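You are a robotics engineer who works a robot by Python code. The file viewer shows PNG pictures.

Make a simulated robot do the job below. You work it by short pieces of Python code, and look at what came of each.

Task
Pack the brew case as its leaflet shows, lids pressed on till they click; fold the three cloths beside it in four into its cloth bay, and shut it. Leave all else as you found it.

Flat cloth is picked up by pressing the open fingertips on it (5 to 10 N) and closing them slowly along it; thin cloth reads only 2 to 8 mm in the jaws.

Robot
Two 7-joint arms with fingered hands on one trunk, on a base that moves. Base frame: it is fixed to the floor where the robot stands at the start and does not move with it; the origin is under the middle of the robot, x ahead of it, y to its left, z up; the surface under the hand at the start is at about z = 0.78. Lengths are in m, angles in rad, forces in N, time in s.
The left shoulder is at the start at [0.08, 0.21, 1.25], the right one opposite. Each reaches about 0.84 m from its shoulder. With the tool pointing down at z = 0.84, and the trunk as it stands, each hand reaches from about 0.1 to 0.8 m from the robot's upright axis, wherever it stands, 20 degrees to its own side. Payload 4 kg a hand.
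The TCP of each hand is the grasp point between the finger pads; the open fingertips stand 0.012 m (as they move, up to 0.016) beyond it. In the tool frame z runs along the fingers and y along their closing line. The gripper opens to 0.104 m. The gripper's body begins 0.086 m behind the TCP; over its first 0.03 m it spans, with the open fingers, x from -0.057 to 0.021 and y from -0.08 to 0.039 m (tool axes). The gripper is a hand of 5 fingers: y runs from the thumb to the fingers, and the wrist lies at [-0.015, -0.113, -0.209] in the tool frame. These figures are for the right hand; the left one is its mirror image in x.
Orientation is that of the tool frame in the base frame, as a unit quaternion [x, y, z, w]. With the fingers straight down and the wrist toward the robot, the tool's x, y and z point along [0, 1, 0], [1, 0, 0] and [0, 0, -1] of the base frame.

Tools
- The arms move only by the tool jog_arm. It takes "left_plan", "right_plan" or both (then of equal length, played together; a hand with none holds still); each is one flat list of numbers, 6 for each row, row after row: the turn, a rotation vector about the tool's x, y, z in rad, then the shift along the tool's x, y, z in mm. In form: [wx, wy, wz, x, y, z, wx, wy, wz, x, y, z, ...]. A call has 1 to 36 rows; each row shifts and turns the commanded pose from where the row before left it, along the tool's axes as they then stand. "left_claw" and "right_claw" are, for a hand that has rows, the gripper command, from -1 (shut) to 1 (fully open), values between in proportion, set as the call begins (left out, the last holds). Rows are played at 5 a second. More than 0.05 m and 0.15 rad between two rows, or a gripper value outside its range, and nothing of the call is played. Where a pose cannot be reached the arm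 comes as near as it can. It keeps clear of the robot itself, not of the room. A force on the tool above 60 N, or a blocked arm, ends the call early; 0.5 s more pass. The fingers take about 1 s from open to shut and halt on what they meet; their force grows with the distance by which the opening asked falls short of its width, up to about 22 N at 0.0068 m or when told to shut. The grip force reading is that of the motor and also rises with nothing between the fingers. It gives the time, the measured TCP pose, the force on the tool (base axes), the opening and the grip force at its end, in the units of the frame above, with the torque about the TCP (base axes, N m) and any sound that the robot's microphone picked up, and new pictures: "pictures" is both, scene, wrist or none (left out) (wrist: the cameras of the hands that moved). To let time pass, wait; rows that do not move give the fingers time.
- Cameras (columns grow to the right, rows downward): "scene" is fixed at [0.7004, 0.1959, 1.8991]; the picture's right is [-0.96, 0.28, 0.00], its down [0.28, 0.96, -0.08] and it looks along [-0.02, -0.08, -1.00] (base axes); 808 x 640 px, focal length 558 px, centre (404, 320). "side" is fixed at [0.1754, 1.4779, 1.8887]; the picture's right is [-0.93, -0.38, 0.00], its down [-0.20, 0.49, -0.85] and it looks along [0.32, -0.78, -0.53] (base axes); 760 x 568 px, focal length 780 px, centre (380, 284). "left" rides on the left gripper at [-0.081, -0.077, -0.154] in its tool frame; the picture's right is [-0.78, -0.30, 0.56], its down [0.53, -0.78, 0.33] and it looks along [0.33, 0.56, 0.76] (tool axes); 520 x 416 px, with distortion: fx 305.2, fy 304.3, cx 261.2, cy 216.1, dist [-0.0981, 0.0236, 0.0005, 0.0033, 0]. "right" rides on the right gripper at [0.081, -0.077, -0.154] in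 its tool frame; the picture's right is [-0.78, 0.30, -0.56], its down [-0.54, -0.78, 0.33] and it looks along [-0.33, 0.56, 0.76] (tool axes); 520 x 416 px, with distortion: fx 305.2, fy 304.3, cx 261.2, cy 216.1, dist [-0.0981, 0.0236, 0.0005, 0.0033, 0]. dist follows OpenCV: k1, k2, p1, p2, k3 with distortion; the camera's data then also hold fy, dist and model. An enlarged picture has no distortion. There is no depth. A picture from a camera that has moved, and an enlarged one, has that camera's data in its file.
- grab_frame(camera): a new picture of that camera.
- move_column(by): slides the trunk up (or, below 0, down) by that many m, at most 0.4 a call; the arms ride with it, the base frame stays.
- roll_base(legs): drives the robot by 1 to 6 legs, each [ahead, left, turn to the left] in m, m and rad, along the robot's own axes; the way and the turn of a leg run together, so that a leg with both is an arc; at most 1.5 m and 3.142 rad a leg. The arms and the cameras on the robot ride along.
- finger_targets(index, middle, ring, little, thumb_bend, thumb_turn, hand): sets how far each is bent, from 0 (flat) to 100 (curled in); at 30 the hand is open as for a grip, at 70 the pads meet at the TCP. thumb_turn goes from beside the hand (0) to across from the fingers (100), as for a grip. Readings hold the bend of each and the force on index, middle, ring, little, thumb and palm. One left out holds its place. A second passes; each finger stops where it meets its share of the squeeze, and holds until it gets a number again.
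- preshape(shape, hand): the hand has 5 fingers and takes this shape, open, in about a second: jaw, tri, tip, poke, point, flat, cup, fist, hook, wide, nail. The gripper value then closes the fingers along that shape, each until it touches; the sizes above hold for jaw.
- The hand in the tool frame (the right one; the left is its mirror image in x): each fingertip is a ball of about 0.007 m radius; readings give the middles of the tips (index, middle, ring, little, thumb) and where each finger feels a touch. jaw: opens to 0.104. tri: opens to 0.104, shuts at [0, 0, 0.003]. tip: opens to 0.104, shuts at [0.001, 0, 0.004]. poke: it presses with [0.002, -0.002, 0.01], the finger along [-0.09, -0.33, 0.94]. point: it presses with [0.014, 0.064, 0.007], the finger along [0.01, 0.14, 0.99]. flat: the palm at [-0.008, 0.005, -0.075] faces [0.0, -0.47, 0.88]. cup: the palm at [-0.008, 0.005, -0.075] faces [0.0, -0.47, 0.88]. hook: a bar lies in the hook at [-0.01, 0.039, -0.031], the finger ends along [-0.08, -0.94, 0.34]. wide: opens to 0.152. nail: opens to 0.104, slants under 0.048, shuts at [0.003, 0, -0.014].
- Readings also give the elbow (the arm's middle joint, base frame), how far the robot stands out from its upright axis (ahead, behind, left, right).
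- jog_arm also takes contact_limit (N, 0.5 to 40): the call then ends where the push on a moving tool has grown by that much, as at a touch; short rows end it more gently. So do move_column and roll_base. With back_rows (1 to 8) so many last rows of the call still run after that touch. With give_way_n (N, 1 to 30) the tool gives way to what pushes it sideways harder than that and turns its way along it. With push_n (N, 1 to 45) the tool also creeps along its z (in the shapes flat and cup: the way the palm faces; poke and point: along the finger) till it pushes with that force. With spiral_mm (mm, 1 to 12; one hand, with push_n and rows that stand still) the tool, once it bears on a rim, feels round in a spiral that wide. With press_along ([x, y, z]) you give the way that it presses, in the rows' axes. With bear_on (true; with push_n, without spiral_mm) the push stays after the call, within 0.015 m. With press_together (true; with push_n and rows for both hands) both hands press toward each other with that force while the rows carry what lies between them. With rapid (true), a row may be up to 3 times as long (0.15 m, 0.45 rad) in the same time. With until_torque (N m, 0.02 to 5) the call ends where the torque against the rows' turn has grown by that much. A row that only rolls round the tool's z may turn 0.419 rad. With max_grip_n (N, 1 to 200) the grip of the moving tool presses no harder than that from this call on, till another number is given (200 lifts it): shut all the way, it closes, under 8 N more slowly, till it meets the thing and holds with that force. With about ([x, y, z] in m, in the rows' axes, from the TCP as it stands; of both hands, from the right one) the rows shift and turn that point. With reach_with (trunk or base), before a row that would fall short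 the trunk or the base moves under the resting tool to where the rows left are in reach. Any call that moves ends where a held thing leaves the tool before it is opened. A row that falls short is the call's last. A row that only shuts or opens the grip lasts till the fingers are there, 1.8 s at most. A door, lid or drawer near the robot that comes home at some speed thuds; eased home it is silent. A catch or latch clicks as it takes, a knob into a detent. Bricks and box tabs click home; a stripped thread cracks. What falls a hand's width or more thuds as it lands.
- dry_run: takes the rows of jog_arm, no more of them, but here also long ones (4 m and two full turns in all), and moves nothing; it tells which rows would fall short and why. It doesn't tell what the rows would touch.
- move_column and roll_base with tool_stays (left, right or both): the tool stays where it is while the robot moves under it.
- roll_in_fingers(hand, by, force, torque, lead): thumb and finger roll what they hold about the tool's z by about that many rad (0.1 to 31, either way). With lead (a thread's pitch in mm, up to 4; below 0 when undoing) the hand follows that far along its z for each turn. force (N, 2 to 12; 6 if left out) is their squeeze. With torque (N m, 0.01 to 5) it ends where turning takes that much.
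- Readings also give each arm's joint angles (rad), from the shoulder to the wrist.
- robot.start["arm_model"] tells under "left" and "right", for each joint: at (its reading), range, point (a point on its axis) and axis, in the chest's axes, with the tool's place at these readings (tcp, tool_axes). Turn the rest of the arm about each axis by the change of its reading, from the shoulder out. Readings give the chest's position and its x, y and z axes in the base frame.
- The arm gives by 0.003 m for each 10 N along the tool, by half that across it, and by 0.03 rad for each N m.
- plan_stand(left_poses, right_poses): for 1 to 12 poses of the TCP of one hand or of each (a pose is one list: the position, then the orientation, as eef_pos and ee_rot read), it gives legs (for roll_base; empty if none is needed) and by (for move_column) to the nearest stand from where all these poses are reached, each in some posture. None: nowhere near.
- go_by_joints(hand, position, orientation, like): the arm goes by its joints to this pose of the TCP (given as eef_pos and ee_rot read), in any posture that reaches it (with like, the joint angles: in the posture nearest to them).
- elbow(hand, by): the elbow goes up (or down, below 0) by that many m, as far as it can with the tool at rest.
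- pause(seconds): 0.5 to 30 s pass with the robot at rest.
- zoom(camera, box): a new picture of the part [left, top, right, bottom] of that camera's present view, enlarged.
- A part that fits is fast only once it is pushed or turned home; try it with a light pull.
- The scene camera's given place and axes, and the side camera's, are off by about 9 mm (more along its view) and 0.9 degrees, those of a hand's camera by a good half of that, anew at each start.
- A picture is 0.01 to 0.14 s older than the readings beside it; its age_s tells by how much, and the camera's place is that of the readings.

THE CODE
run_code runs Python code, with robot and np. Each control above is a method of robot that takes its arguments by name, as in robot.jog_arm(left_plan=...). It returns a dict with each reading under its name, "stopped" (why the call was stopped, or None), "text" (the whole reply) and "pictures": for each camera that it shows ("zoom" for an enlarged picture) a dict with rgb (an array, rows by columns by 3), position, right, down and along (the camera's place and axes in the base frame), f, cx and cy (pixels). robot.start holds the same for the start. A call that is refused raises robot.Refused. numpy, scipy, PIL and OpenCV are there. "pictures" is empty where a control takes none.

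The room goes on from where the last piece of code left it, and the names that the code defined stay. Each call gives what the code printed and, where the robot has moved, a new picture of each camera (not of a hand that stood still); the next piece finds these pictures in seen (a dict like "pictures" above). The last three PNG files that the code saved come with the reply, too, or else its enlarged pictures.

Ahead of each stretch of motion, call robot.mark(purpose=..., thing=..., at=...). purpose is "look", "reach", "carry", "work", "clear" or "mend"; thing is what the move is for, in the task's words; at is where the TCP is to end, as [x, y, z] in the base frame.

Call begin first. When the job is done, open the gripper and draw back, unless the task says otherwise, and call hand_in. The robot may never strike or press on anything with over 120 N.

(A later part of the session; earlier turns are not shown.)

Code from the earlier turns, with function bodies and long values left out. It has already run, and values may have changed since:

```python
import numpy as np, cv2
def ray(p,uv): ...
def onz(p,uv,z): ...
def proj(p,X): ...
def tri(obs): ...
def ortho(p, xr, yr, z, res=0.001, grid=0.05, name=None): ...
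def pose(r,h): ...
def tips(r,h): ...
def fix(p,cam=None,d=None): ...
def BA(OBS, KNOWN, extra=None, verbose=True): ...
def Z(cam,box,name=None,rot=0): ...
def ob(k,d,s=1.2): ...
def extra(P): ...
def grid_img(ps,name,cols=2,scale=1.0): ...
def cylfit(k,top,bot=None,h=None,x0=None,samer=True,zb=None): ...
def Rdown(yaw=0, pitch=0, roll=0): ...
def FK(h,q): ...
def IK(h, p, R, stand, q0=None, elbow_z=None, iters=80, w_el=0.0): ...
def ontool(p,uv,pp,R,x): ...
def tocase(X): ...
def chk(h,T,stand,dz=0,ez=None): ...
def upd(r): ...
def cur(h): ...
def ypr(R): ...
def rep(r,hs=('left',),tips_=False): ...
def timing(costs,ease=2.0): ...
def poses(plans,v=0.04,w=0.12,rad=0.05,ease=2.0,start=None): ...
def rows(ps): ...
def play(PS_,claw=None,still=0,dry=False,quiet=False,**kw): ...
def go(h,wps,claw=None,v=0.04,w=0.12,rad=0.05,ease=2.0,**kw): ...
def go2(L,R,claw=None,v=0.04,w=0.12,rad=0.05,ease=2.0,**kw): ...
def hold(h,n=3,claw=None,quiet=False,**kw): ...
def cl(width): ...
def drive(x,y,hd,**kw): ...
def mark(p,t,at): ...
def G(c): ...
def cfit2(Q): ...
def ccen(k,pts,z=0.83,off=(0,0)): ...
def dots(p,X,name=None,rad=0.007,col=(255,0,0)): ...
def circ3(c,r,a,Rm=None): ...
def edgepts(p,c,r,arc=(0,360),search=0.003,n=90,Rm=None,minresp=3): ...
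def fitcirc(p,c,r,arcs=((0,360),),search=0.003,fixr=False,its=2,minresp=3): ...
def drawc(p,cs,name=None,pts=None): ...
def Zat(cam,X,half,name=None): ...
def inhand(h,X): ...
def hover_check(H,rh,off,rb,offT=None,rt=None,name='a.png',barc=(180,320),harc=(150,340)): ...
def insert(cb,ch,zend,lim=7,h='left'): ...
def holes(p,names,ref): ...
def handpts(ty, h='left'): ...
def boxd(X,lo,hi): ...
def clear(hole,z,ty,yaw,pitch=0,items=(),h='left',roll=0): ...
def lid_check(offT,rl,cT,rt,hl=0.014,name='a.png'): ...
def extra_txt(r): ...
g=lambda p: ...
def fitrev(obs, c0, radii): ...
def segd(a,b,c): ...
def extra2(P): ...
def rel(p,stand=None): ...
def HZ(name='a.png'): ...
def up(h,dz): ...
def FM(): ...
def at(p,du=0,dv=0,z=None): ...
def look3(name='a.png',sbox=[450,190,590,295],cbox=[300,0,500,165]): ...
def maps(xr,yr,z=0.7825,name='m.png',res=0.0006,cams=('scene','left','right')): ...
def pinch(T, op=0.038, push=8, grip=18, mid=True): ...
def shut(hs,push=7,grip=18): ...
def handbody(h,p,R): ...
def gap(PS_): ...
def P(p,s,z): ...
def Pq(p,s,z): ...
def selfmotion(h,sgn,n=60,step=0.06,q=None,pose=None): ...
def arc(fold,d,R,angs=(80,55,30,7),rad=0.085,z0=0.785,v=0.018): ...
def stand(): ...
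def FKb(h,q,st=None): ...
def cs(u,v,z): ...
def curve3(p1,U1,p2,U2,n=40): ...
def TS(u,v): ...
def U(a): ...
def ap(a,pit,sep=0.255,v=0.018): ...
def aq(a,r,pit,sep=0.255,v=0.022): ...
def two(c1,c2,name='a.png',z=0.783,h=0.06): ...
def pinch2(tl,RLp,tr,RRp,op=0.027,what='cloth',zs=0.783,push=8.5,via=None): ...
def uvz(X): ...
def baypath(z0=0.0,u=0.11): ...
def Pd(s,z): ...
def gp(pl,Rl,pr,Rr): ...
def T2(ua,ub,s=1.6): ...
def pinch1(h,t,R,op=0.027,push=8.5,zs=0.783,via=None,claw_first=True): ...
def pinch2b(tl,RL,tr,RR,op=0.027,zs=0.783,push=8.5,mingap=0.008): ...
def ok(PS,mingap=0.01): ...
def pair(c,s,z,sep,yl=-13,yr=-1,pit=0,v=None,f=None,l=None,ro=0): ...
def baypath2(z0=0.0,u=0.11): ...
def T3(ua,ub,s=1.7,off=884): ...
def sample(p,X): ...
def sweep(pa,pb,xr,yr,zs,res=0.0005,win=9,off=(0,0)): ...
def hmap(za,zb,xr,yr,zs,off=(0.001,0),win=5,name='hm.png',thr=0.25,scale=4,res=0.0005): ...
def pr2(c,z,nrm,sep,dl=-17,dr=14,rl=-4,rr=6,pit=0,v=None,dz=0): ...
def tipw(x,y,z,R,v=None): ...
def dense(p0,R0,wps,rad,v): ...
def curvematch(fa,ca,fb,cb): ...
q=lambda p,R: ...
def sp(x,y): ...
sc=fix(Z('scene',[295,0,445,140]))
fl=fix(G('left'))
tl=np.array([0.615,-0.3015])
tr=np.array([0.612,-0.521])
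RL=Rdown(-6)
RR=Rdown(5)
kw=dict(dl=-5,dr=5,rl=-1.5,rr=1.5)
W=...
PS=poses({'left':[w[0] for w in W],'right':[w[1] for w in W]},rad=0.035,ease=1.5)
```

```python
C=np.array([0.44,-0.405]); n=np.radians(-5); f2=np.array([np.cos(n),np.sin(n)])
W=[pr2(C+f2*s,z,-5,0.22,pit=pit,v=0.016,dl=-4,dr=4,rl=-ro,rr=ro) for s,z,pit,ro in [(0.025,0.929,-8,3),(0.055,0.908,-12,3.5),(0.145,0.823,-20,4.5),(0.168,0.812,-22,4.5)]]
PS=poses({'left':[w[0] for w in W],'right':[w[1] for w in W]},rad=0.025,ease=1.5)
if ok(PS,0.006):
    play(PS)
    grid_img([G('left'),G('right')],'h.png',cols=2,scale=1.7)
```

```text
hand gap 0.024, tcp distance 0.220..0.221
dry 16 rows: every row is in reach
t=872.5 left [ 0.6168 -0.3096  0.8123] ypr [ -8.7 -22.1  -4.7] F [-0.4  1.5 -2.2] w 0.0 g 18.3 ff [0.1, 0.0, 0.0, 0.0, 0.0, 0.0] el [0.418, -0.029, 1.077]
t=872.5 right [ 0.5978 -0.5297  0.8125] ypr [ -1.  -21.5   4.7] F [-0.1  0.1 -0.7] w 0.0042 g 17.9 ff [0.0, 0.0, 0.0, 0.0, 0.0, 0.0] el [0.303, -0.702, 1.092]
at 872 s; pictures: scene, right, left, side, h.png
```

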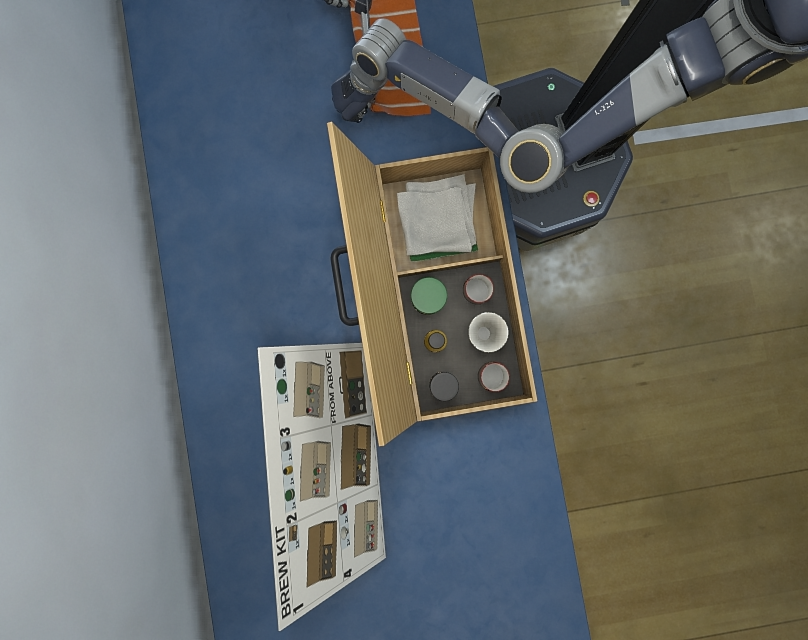

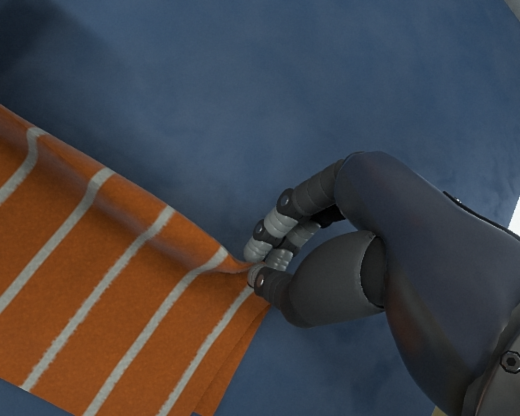

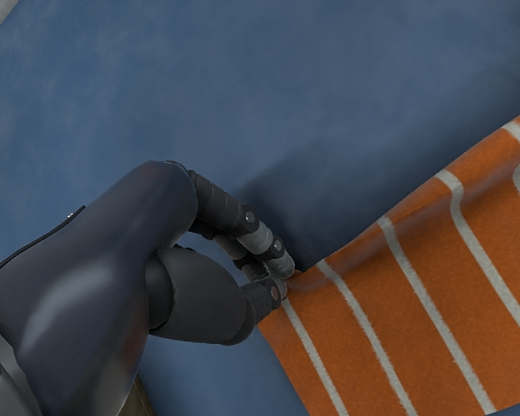

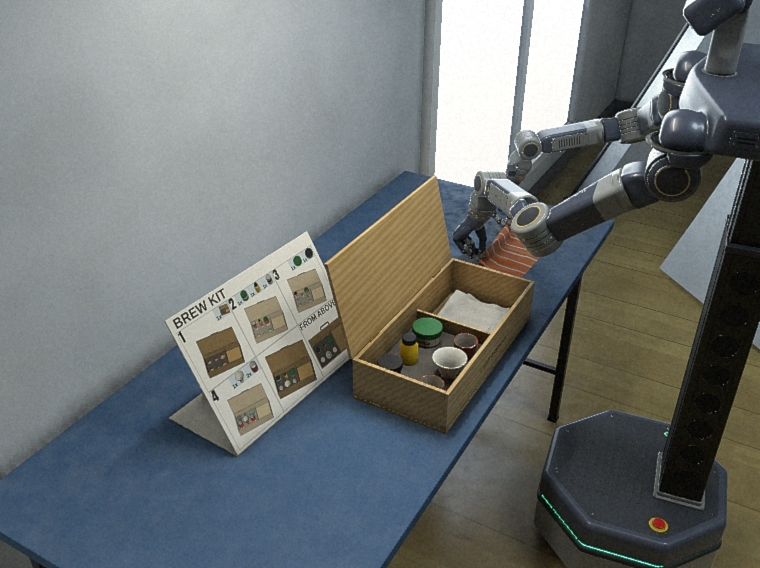

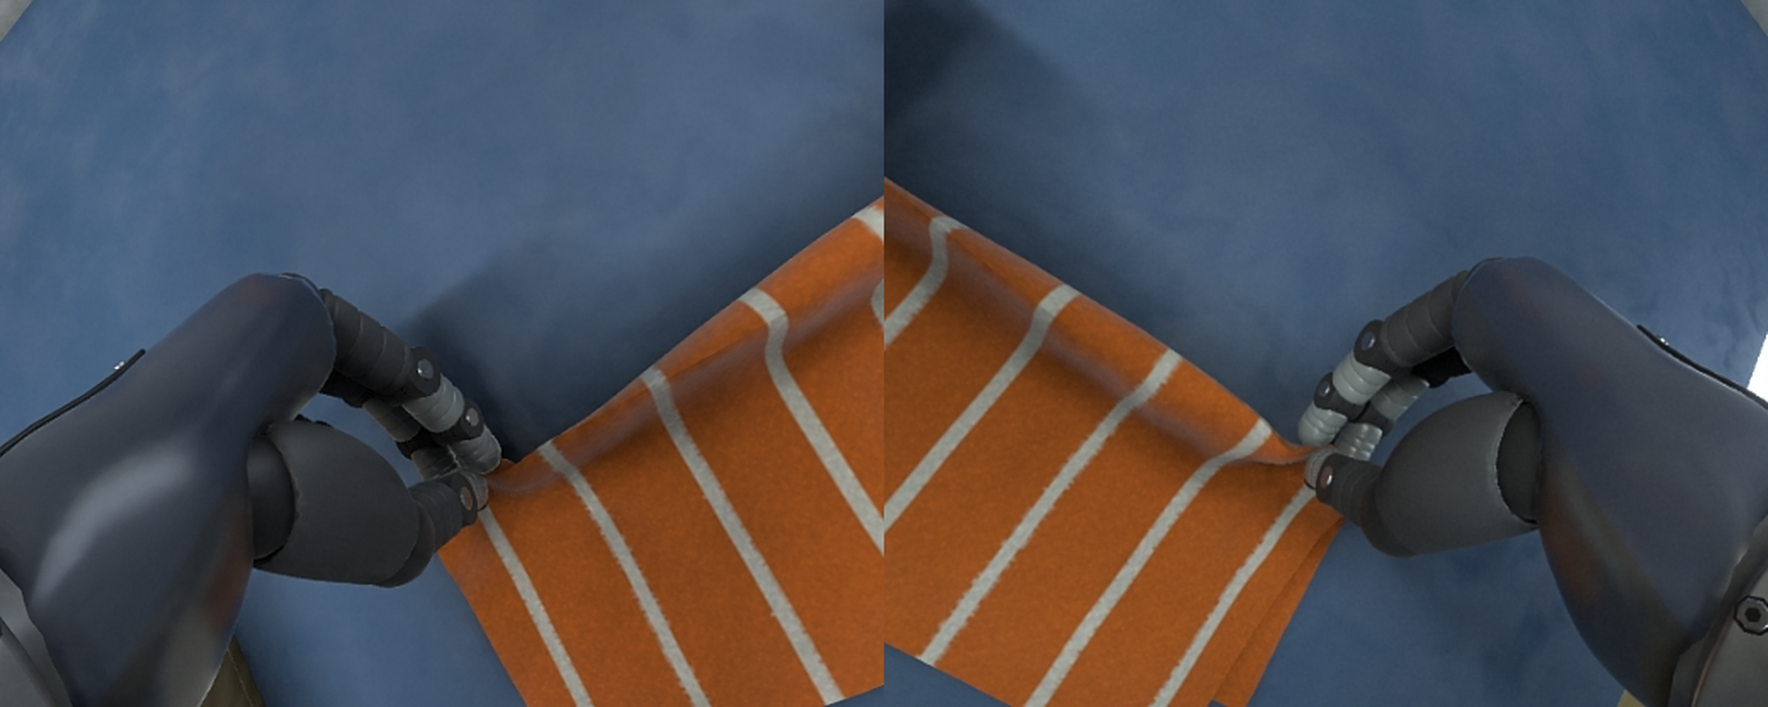

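```python
mark('clear','orange cloth',[0.62,-0.31,0.845])
pL,RL_=cur('left'); pR,RR_=cur('right')
PS=poses({'left':[(pL+[0.003,0,0.002],RL_,0.002),(pL+[0.008,0,0.033],RL_,0.009)],'right':[(pR+[0.003,0,0.002],RR_,0.002),(pR+[0.008,0,0.033],RR_,0.009)]},rad=0.002,ease=1.1)
play(PS,claw={'left':cl(0.045),'right':cl(0.045)},max_grip_n=200)
grid_img([G('left'),G('right')],'h.png',cols=2,scale=1.7)
```

```text
t=875.1 left [ 0.6248 -0.3105  0.8442] ypr [ -8.7 -22.1  -4.7] F [ 0.   2.3 -1.5] w 0.0442 g 0.1 ff [0.0, 0.1, 0.0, 0.0, 0.0, 0.1] el [0.426, -0.028, 1.088]
t=875.1 right [ 0.6069 -0.5301  0.8451] ypr [ -0.9 -21.6   4.6] F [-0.7  0.1 -2.8] w 0.046 g 0.1 ff [0.0, 0.0, 0.1, 0.1, 0.0, 0.1] el [0.313, -0.708, 1.109]
at 875 s; pictures: scene, right, left, side, h.png
```

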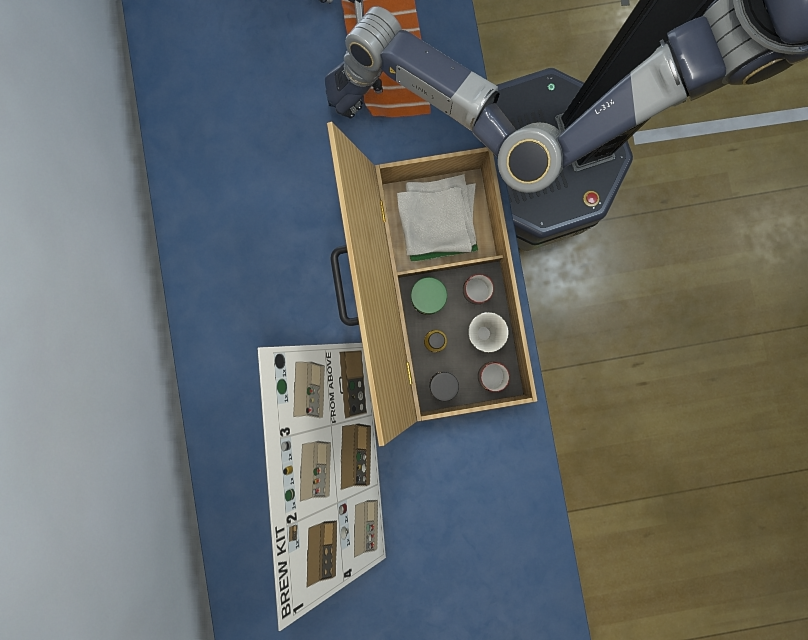

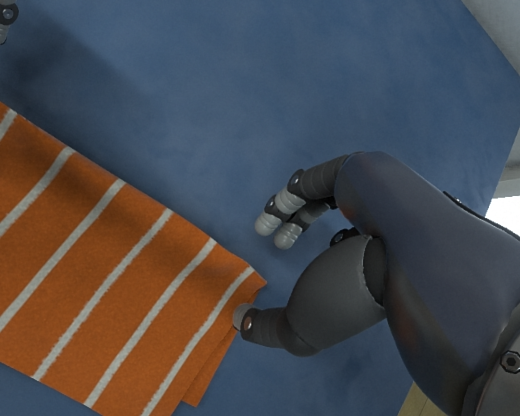

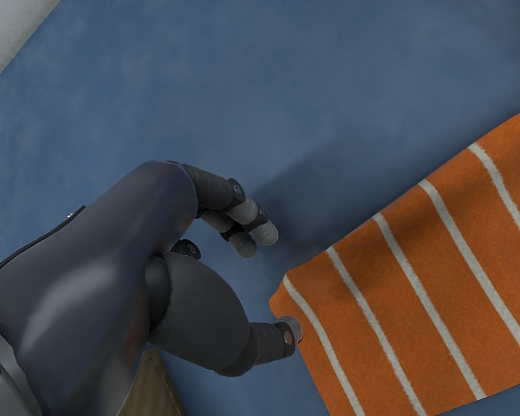

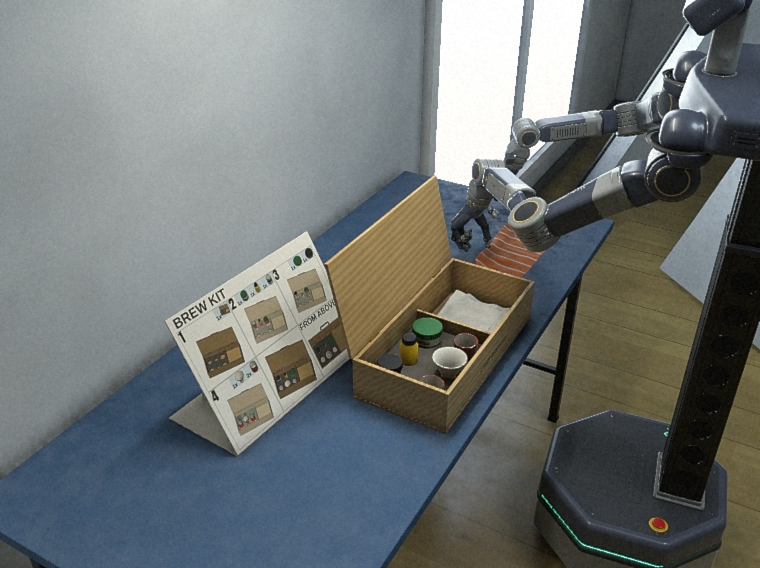

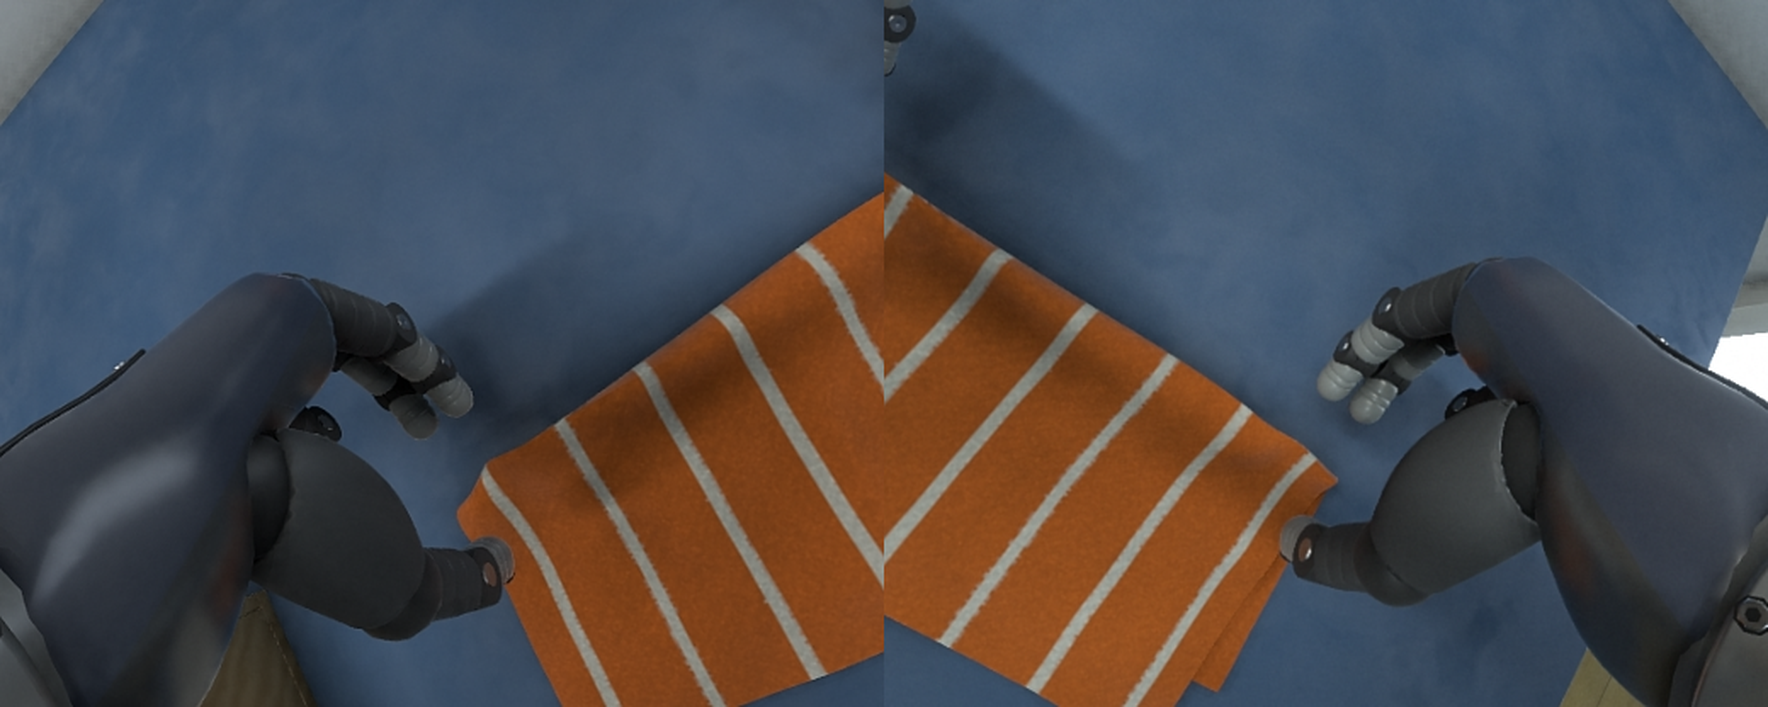

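```python
mark('reach','orange cloth',[0.548,-0.412,0.85])
PS=poses({'left':[([0.60,-0.34,0.865],Rdown(-45,-10,-2),0.025),([0.548,-0.408,0.85],Rdown(-95),0.025)],
 'right':[([0.59,-0.58,0.875],Rdown(20,-10,2),0.025),([0.54,-0.635,0.89],Rdown(45),0.025)]},rad=0.025,ease=1.3,w=0.13)
if ok(PS):
    play(PS,claw={'left':cl(0.046)})
    maps((0.44,0.66),(-0.60,-0.25),res=0.00055)
    grid_img([Z('scene',[355,70,440,130]),Zat('right',[0.53,-0.53,0.785],0.085)],'a.png',scale=1.2)
```

```text
hand gap 0.029, tcp distance 0.220..0.239
dry 14 rows: every row is in reach
t=878.4 left [ 0.5476 -0.4073  0.8503] ypr [-95.3  -0.1   0.1] F [ 1.6  1.8 -0.1] w 0.0449 g 0.0 ff [0.0, 0.0, 0.0, 0.0, 0.0, 0.1] el [0.42, -0.0351, 1.079]
t=878.4 right [ 0.5394 -0.6344  0.8901] ypr [44.7 -0.1  0.1] F [ 0.1  0.6 -1.3] w 0.046 g 0.0 ff [0.0, 0.0, 0.0, 0.1, 0.0, 0.1] el [0.167, -0.74, 1.108]
at 878 s; pictures: scene, right, left, side, m.png, a.png
```

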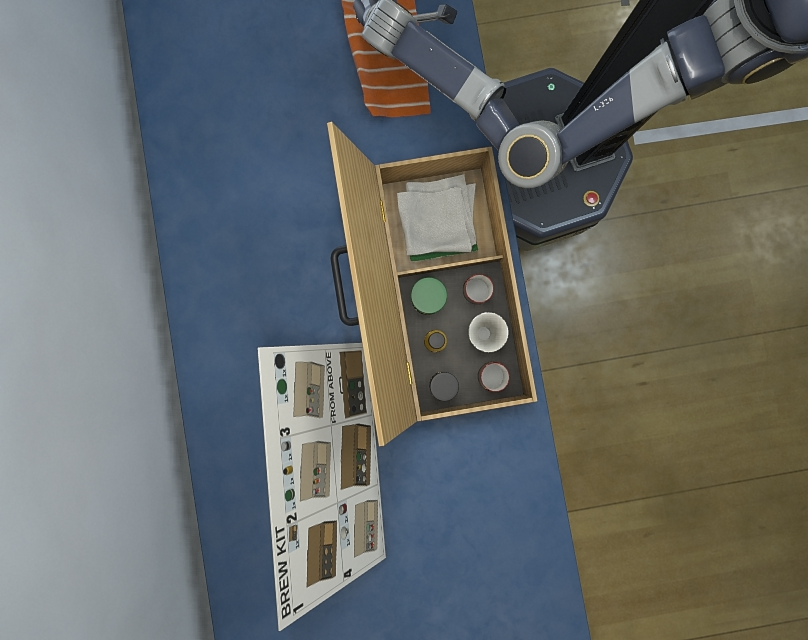

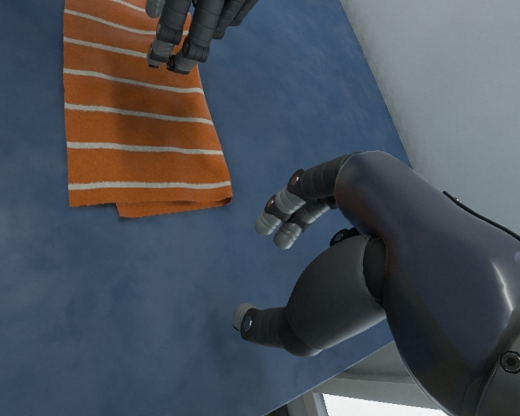

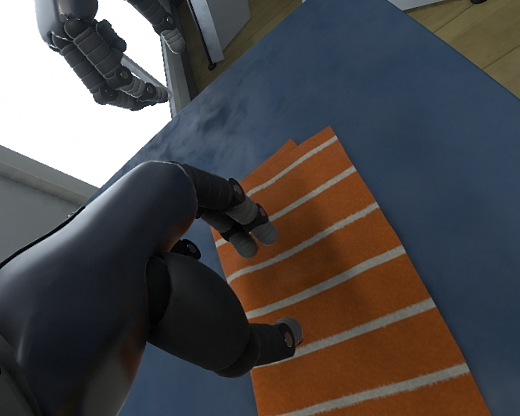

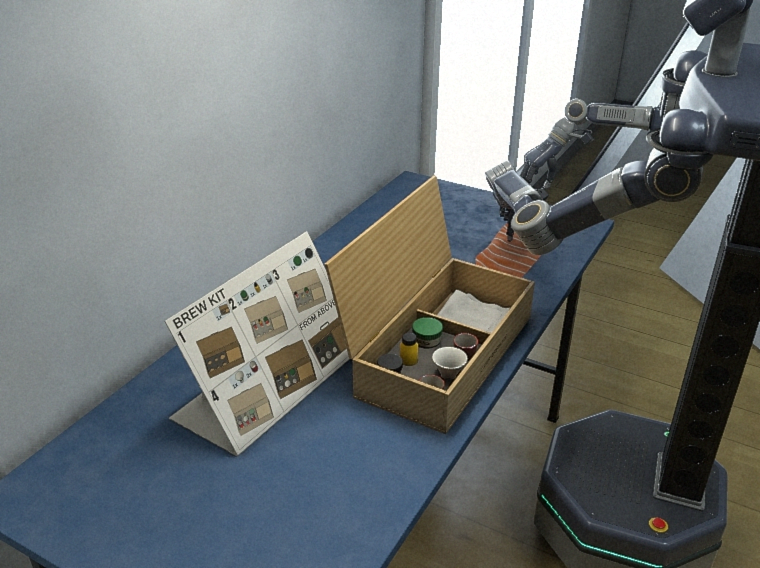

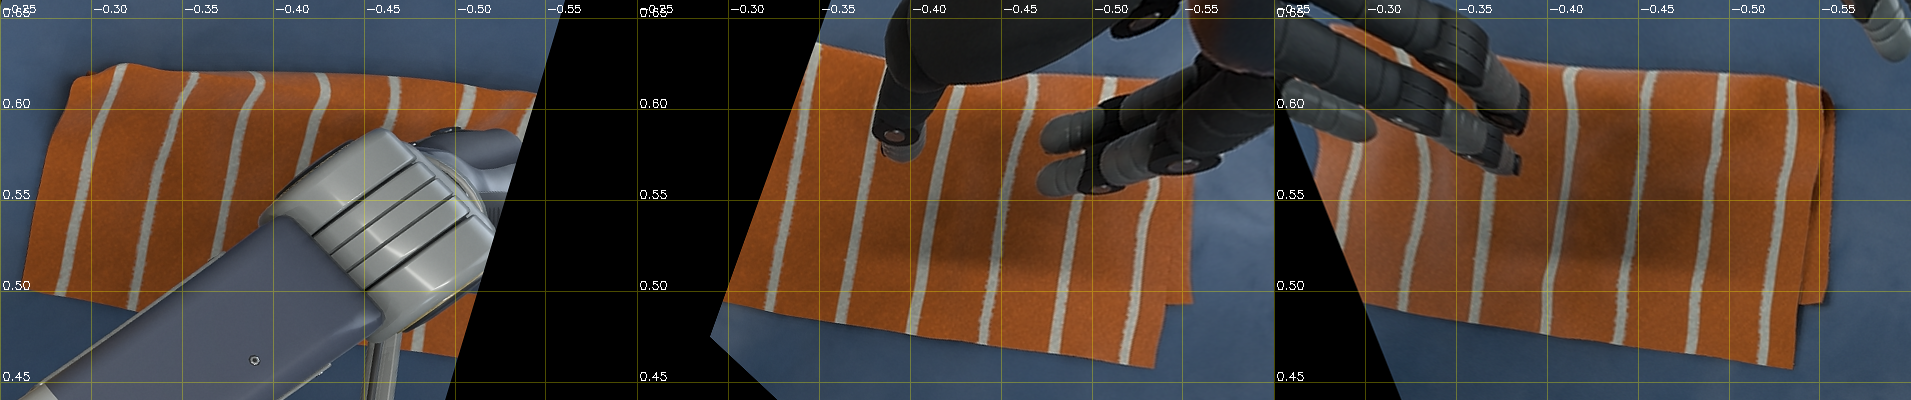

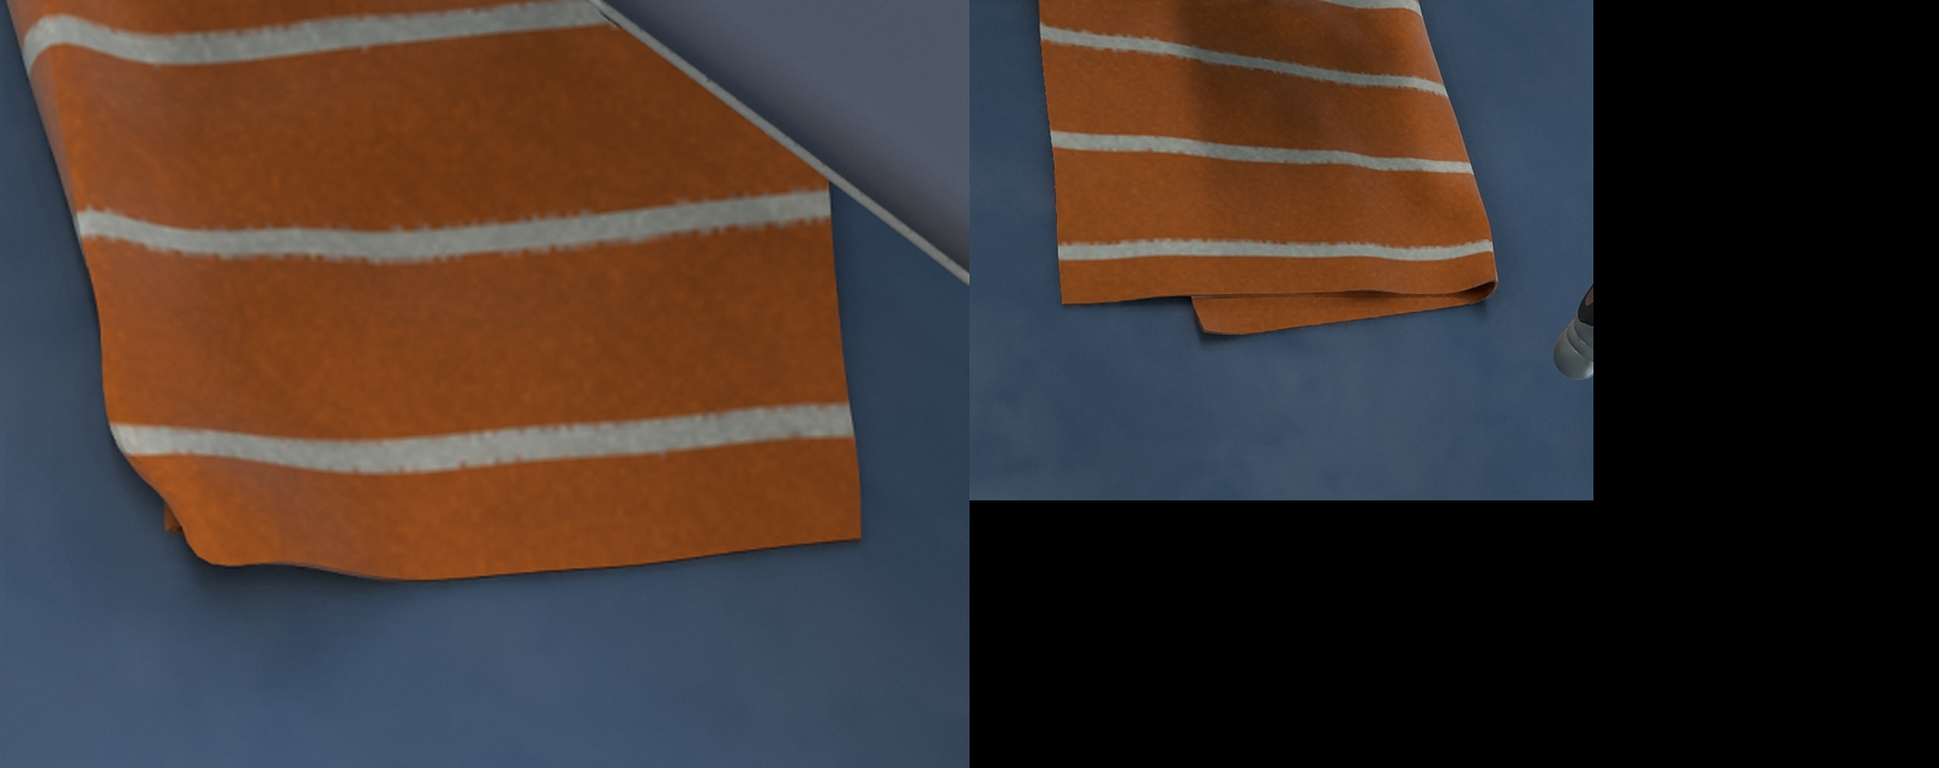

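```python
ts=np.array([0.561,-0.49]); Rs=Rdown(-70)
PS=poses({'left':[([0.557,-0.47,0.83],Rdown(-75),0.025),([*ts,0.812],Rs,0.016),([*ts,0.798],Rs,0.01)]},rad=0.015,ease=1.3)
PT=poses({'left':[([0.557,-0.47,0.83],Rdown(-75),0.025),([*ts,0.793],Rs,0.01),([0.592,-0.499,0.793],Rdown(-64),0.01)]})
if ok(PT) and ok(PS):
    mark('mend','orange cloth',[0.588,-0.498,0.793])
    play(PS,claw={'left':cl(0.032)},quiet=True)
    hold('left',4,push_n=4)
    p,R=cur('left')
    go('left',[(p+[0.016,-0.0045,0],Rdown(-66.5),0.004)],push_n=4,ease=1.1)
    grid_img([Zat('right',[0.54,-0.53,0.785],0.095),G('left')],'a.png',scale=1.7)
    maps((0.44,0.66),(-0.60,-0.25),res=0.00055)
```

```text
gap 0.075
dry 12 rows: every row is in reach
gap 0.071
dry 8 rows: every row is in reach
  * left_mean force [-0.91, 1.32, 0.71]
  * right_mean force [-0.03, -0.2, -1.37]
t=882.2 left [ 0.5613 -0.4889  0.7928] ypr [-69.9  -0.2   0.2] F [-1.   1.4  0.7] w 0.0319 g 0.1 ff [0.0, 0.0, 0.0, 0.0, 0.0, 0.0] el [0.412, -0.111, 1.075]
t=883.9 left [ 0.5761 -0.4949  0.7922] ypr [-66.8   0.   -0.4] F [-5.3  3.8  3.7] w 0.033 g 0.1 ff [0.1, 0.0, 0.1, 0.1, 0.0, 0.1] el [0.411, -0.124, 1.079]
   off target left [-1.2 -1.5 -0.6]
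at 884 s; pictures: scene, left, side, a.png, m.png
```

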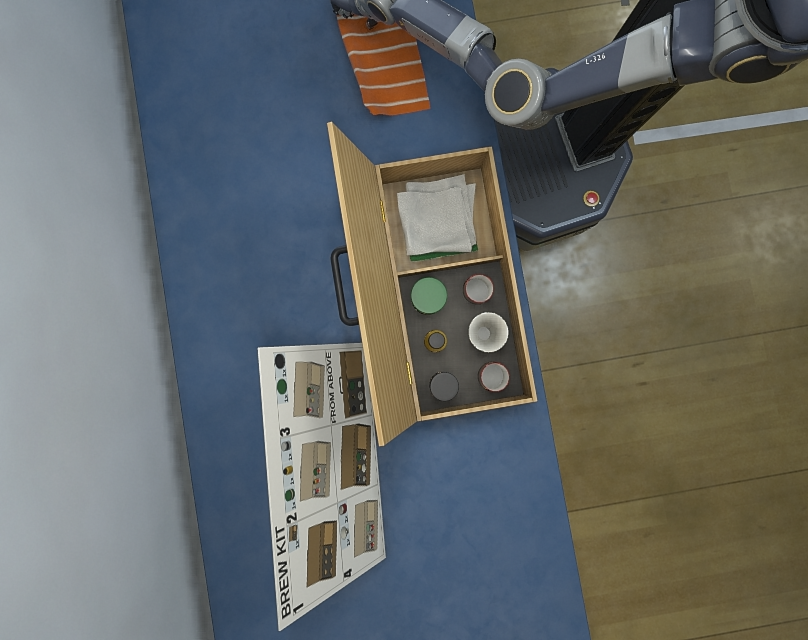

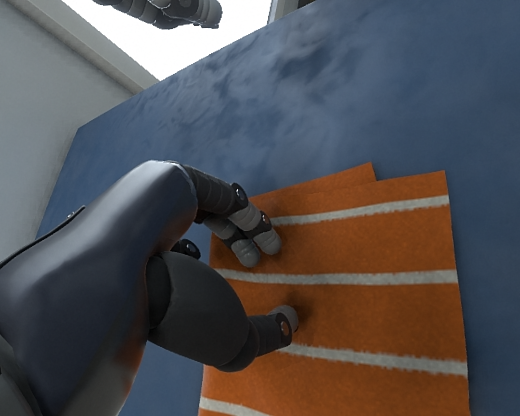

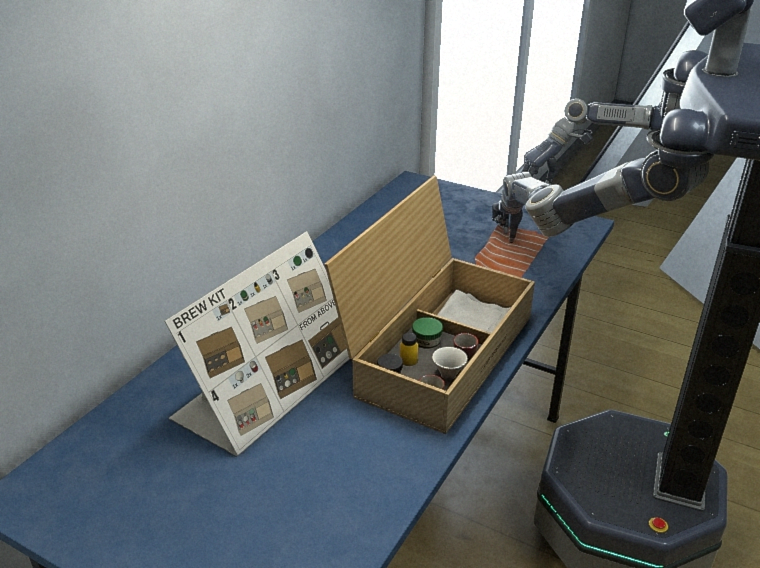

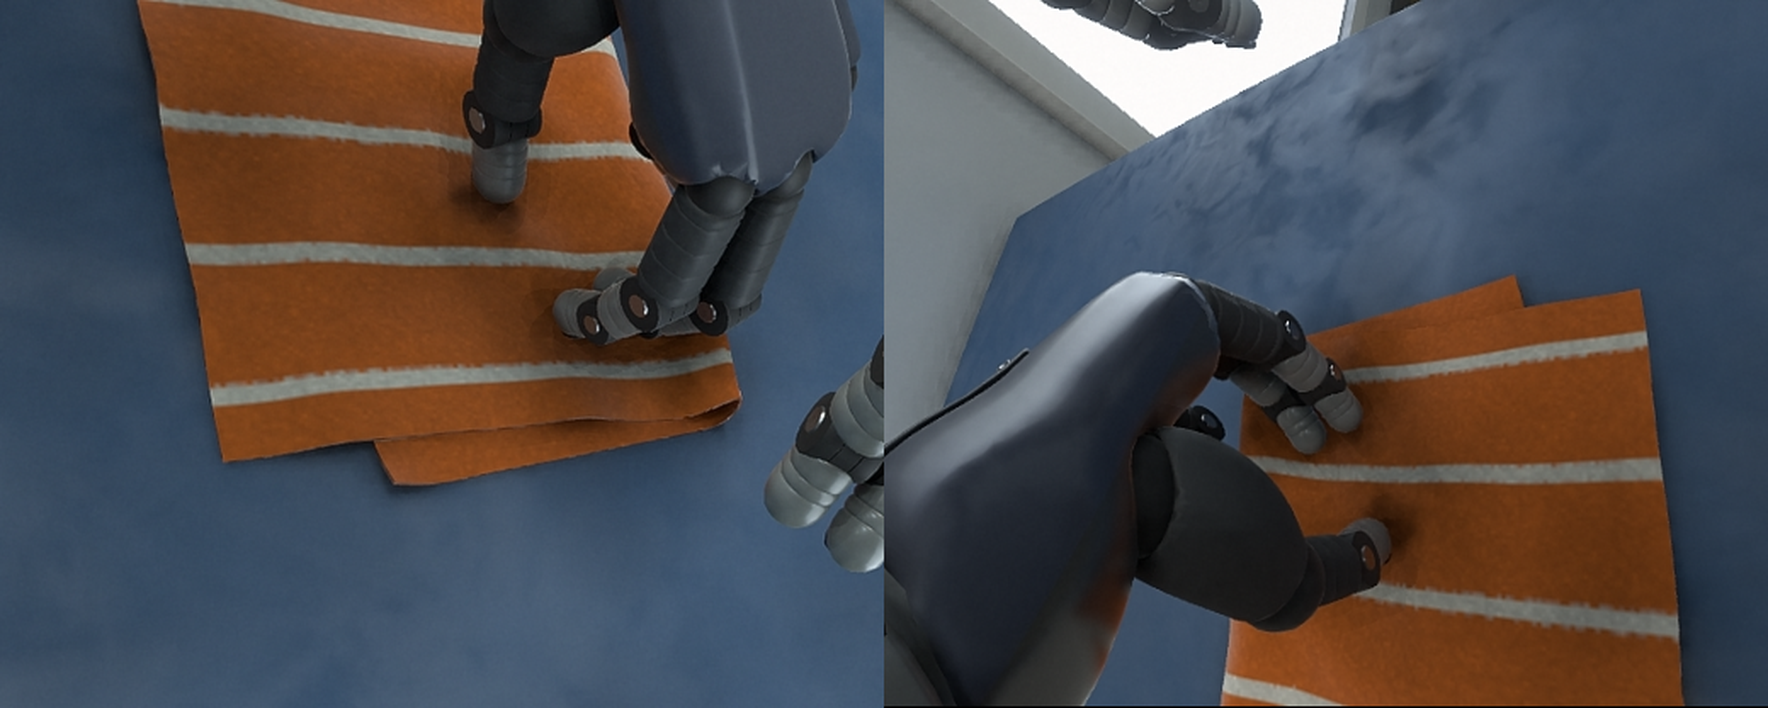

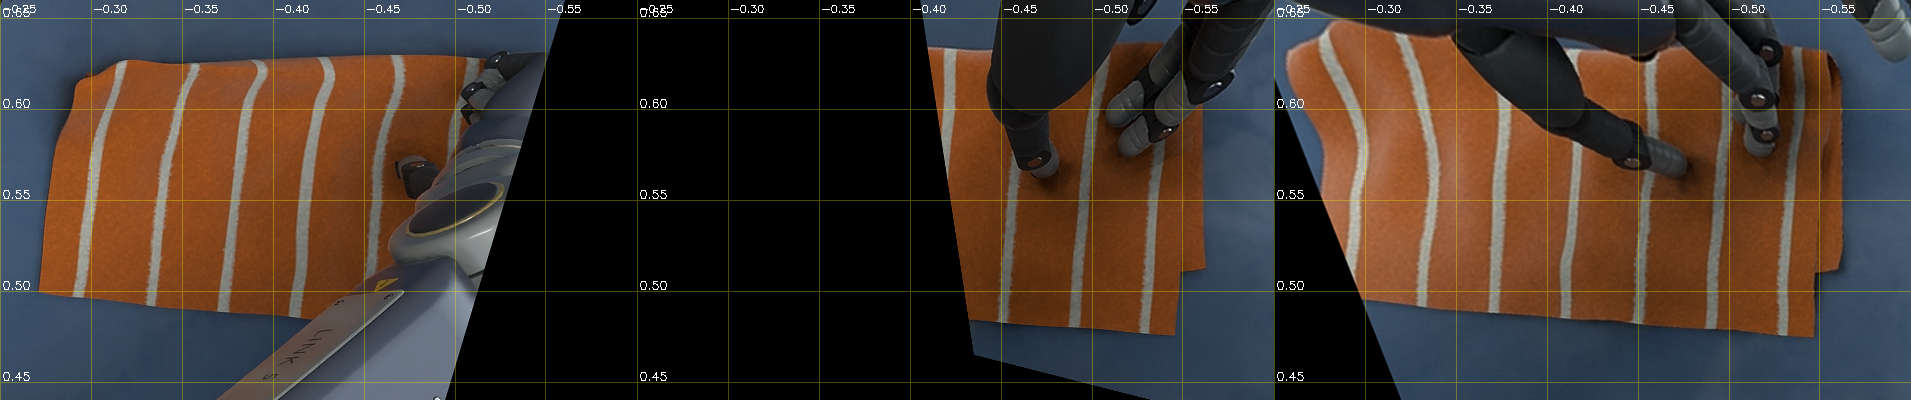

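```python
tk=np.array([0.4935,-0.514]); Rk=Rdown(-93)
mark('mend','orange cloth',[*tk,0.792])
via=[([0.576,-0.495,0.815],Rdown(-68),0.015),([0.51,-0.511,0.822],Rdown(-90),0.025)]
PS=poses({'left':via+[([*tk,0.798],Rk,0.012)]},rad=0.015,ease=1.5)
PT=poses({'left':via+[([0.58,-0.52,0.88],Rk,0.012)]},rad=0.015,ease=1.5)
if ok(PS) and ok(PT):
    pinch1('left',tk,Rk,op=0.027,via=via)
    grid_img([Zat('right',[0.53,-0.53,0.785],0.095),G('left')],'a.png',scale=1.7)
```

```text
gap 0.049
dry 9 rows: every row is in reach
gap 0.026
dry 13 rows: every row is in reach
  * left_mean force [-0.16, 3.35, 6.22]
  * right_mean force [-0.68, 0.41, -0.88]
t=888.8 left [ 0.5767 -0.4952  0.791 ] ypr [-67.2   0.4   0. ] F [-0.7  4.2  6.4] w 0.0048 g 18.1 ff [0.0, 0.0, 0.0, 0.0, 0.0, 0.0] el [0.41, -0.124, 1.077]
at 889 s; pictures: scene, left, side, a.png
```

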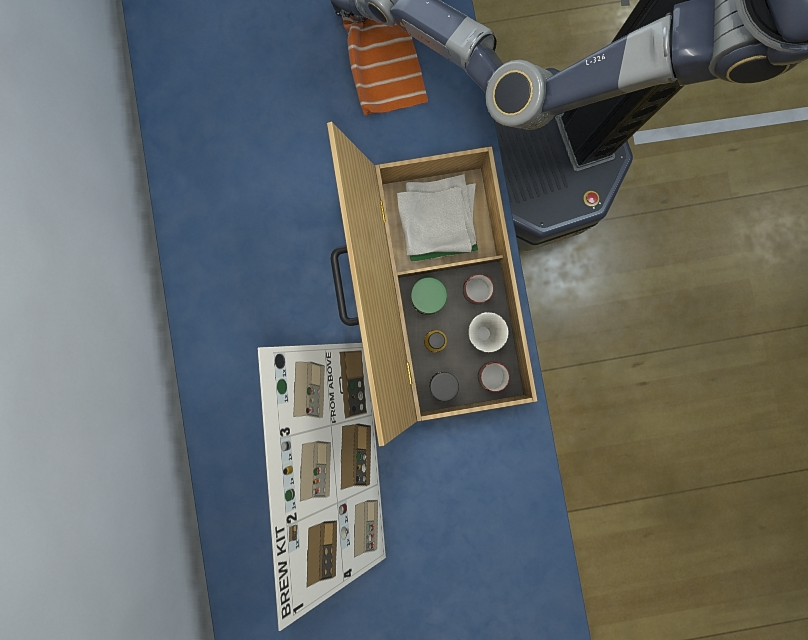

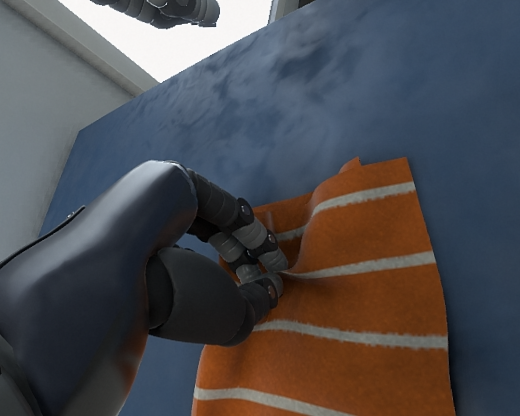

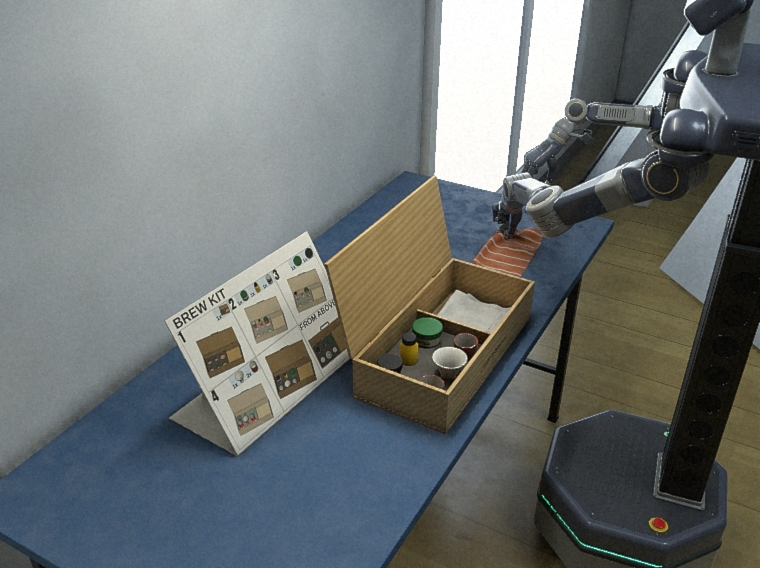

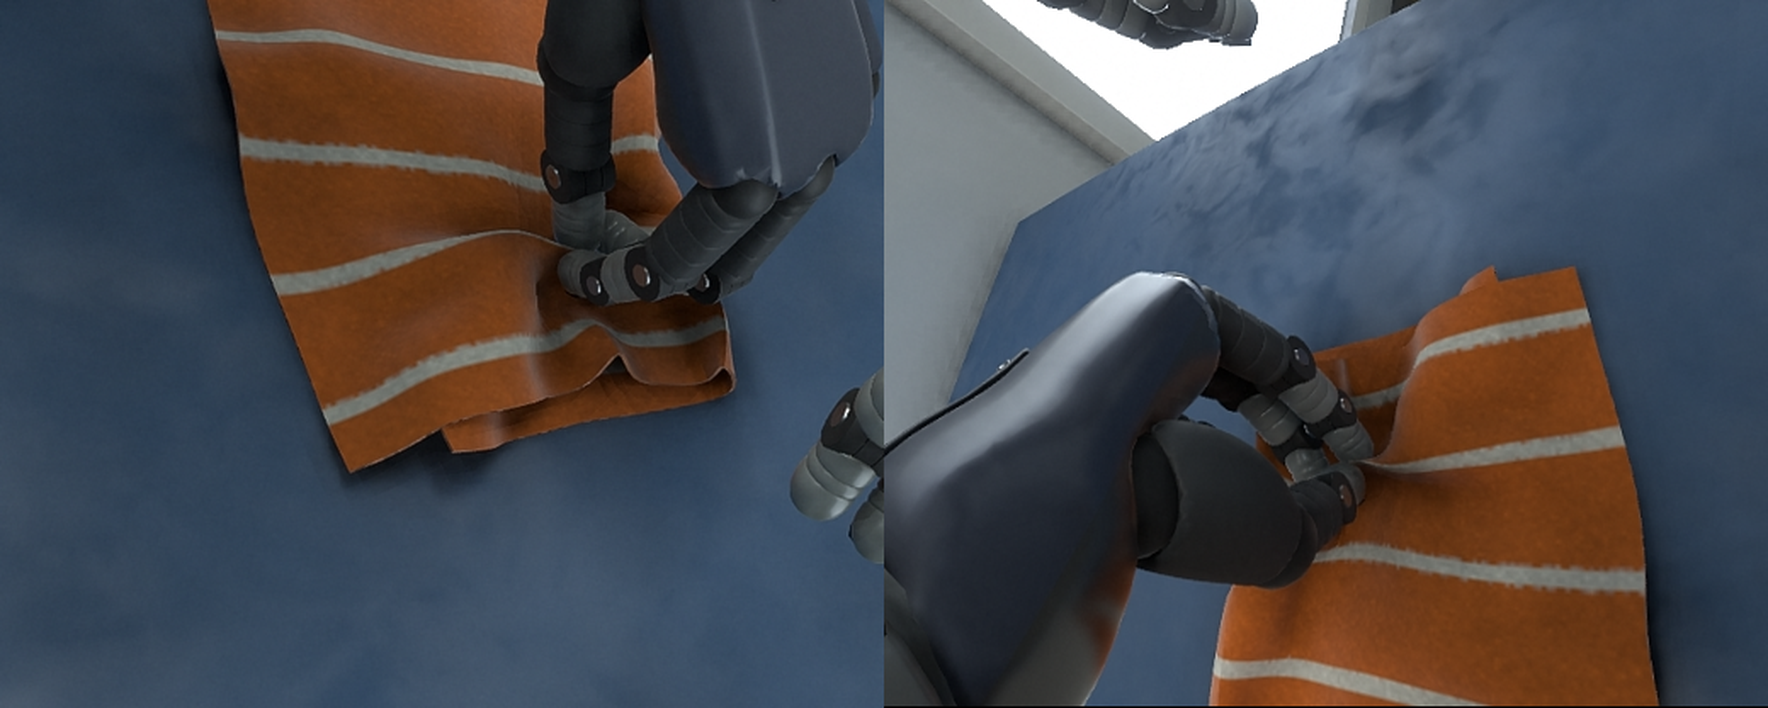

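```python
mark('mend','orange cloth',[0.60,-0.50,0.83])
r=go('left',[([0.580,-0.496,0.832],Rdown(-67),0.012)],ease=1.2)
grid_img([Zat('right',[0.55,-0.52,0.795],0.095),G('left')],'a.png',scale=1.7)
```

```text
t=890.3 left [ 0.5798 -0.4939  0.8277] ypr [-67.2   0.    0.1] F [ 1.   0.8 -0.4] w 0.0013 g 18.5 ff [0.0, 0.1, 0.0, 0.1, 0.0, 0.0] el [0.419, -0.114, 1.087]
   off target left [-0.2  2.1 -4.3]
at 890 s; pictures: scene, left, side, a.png
```

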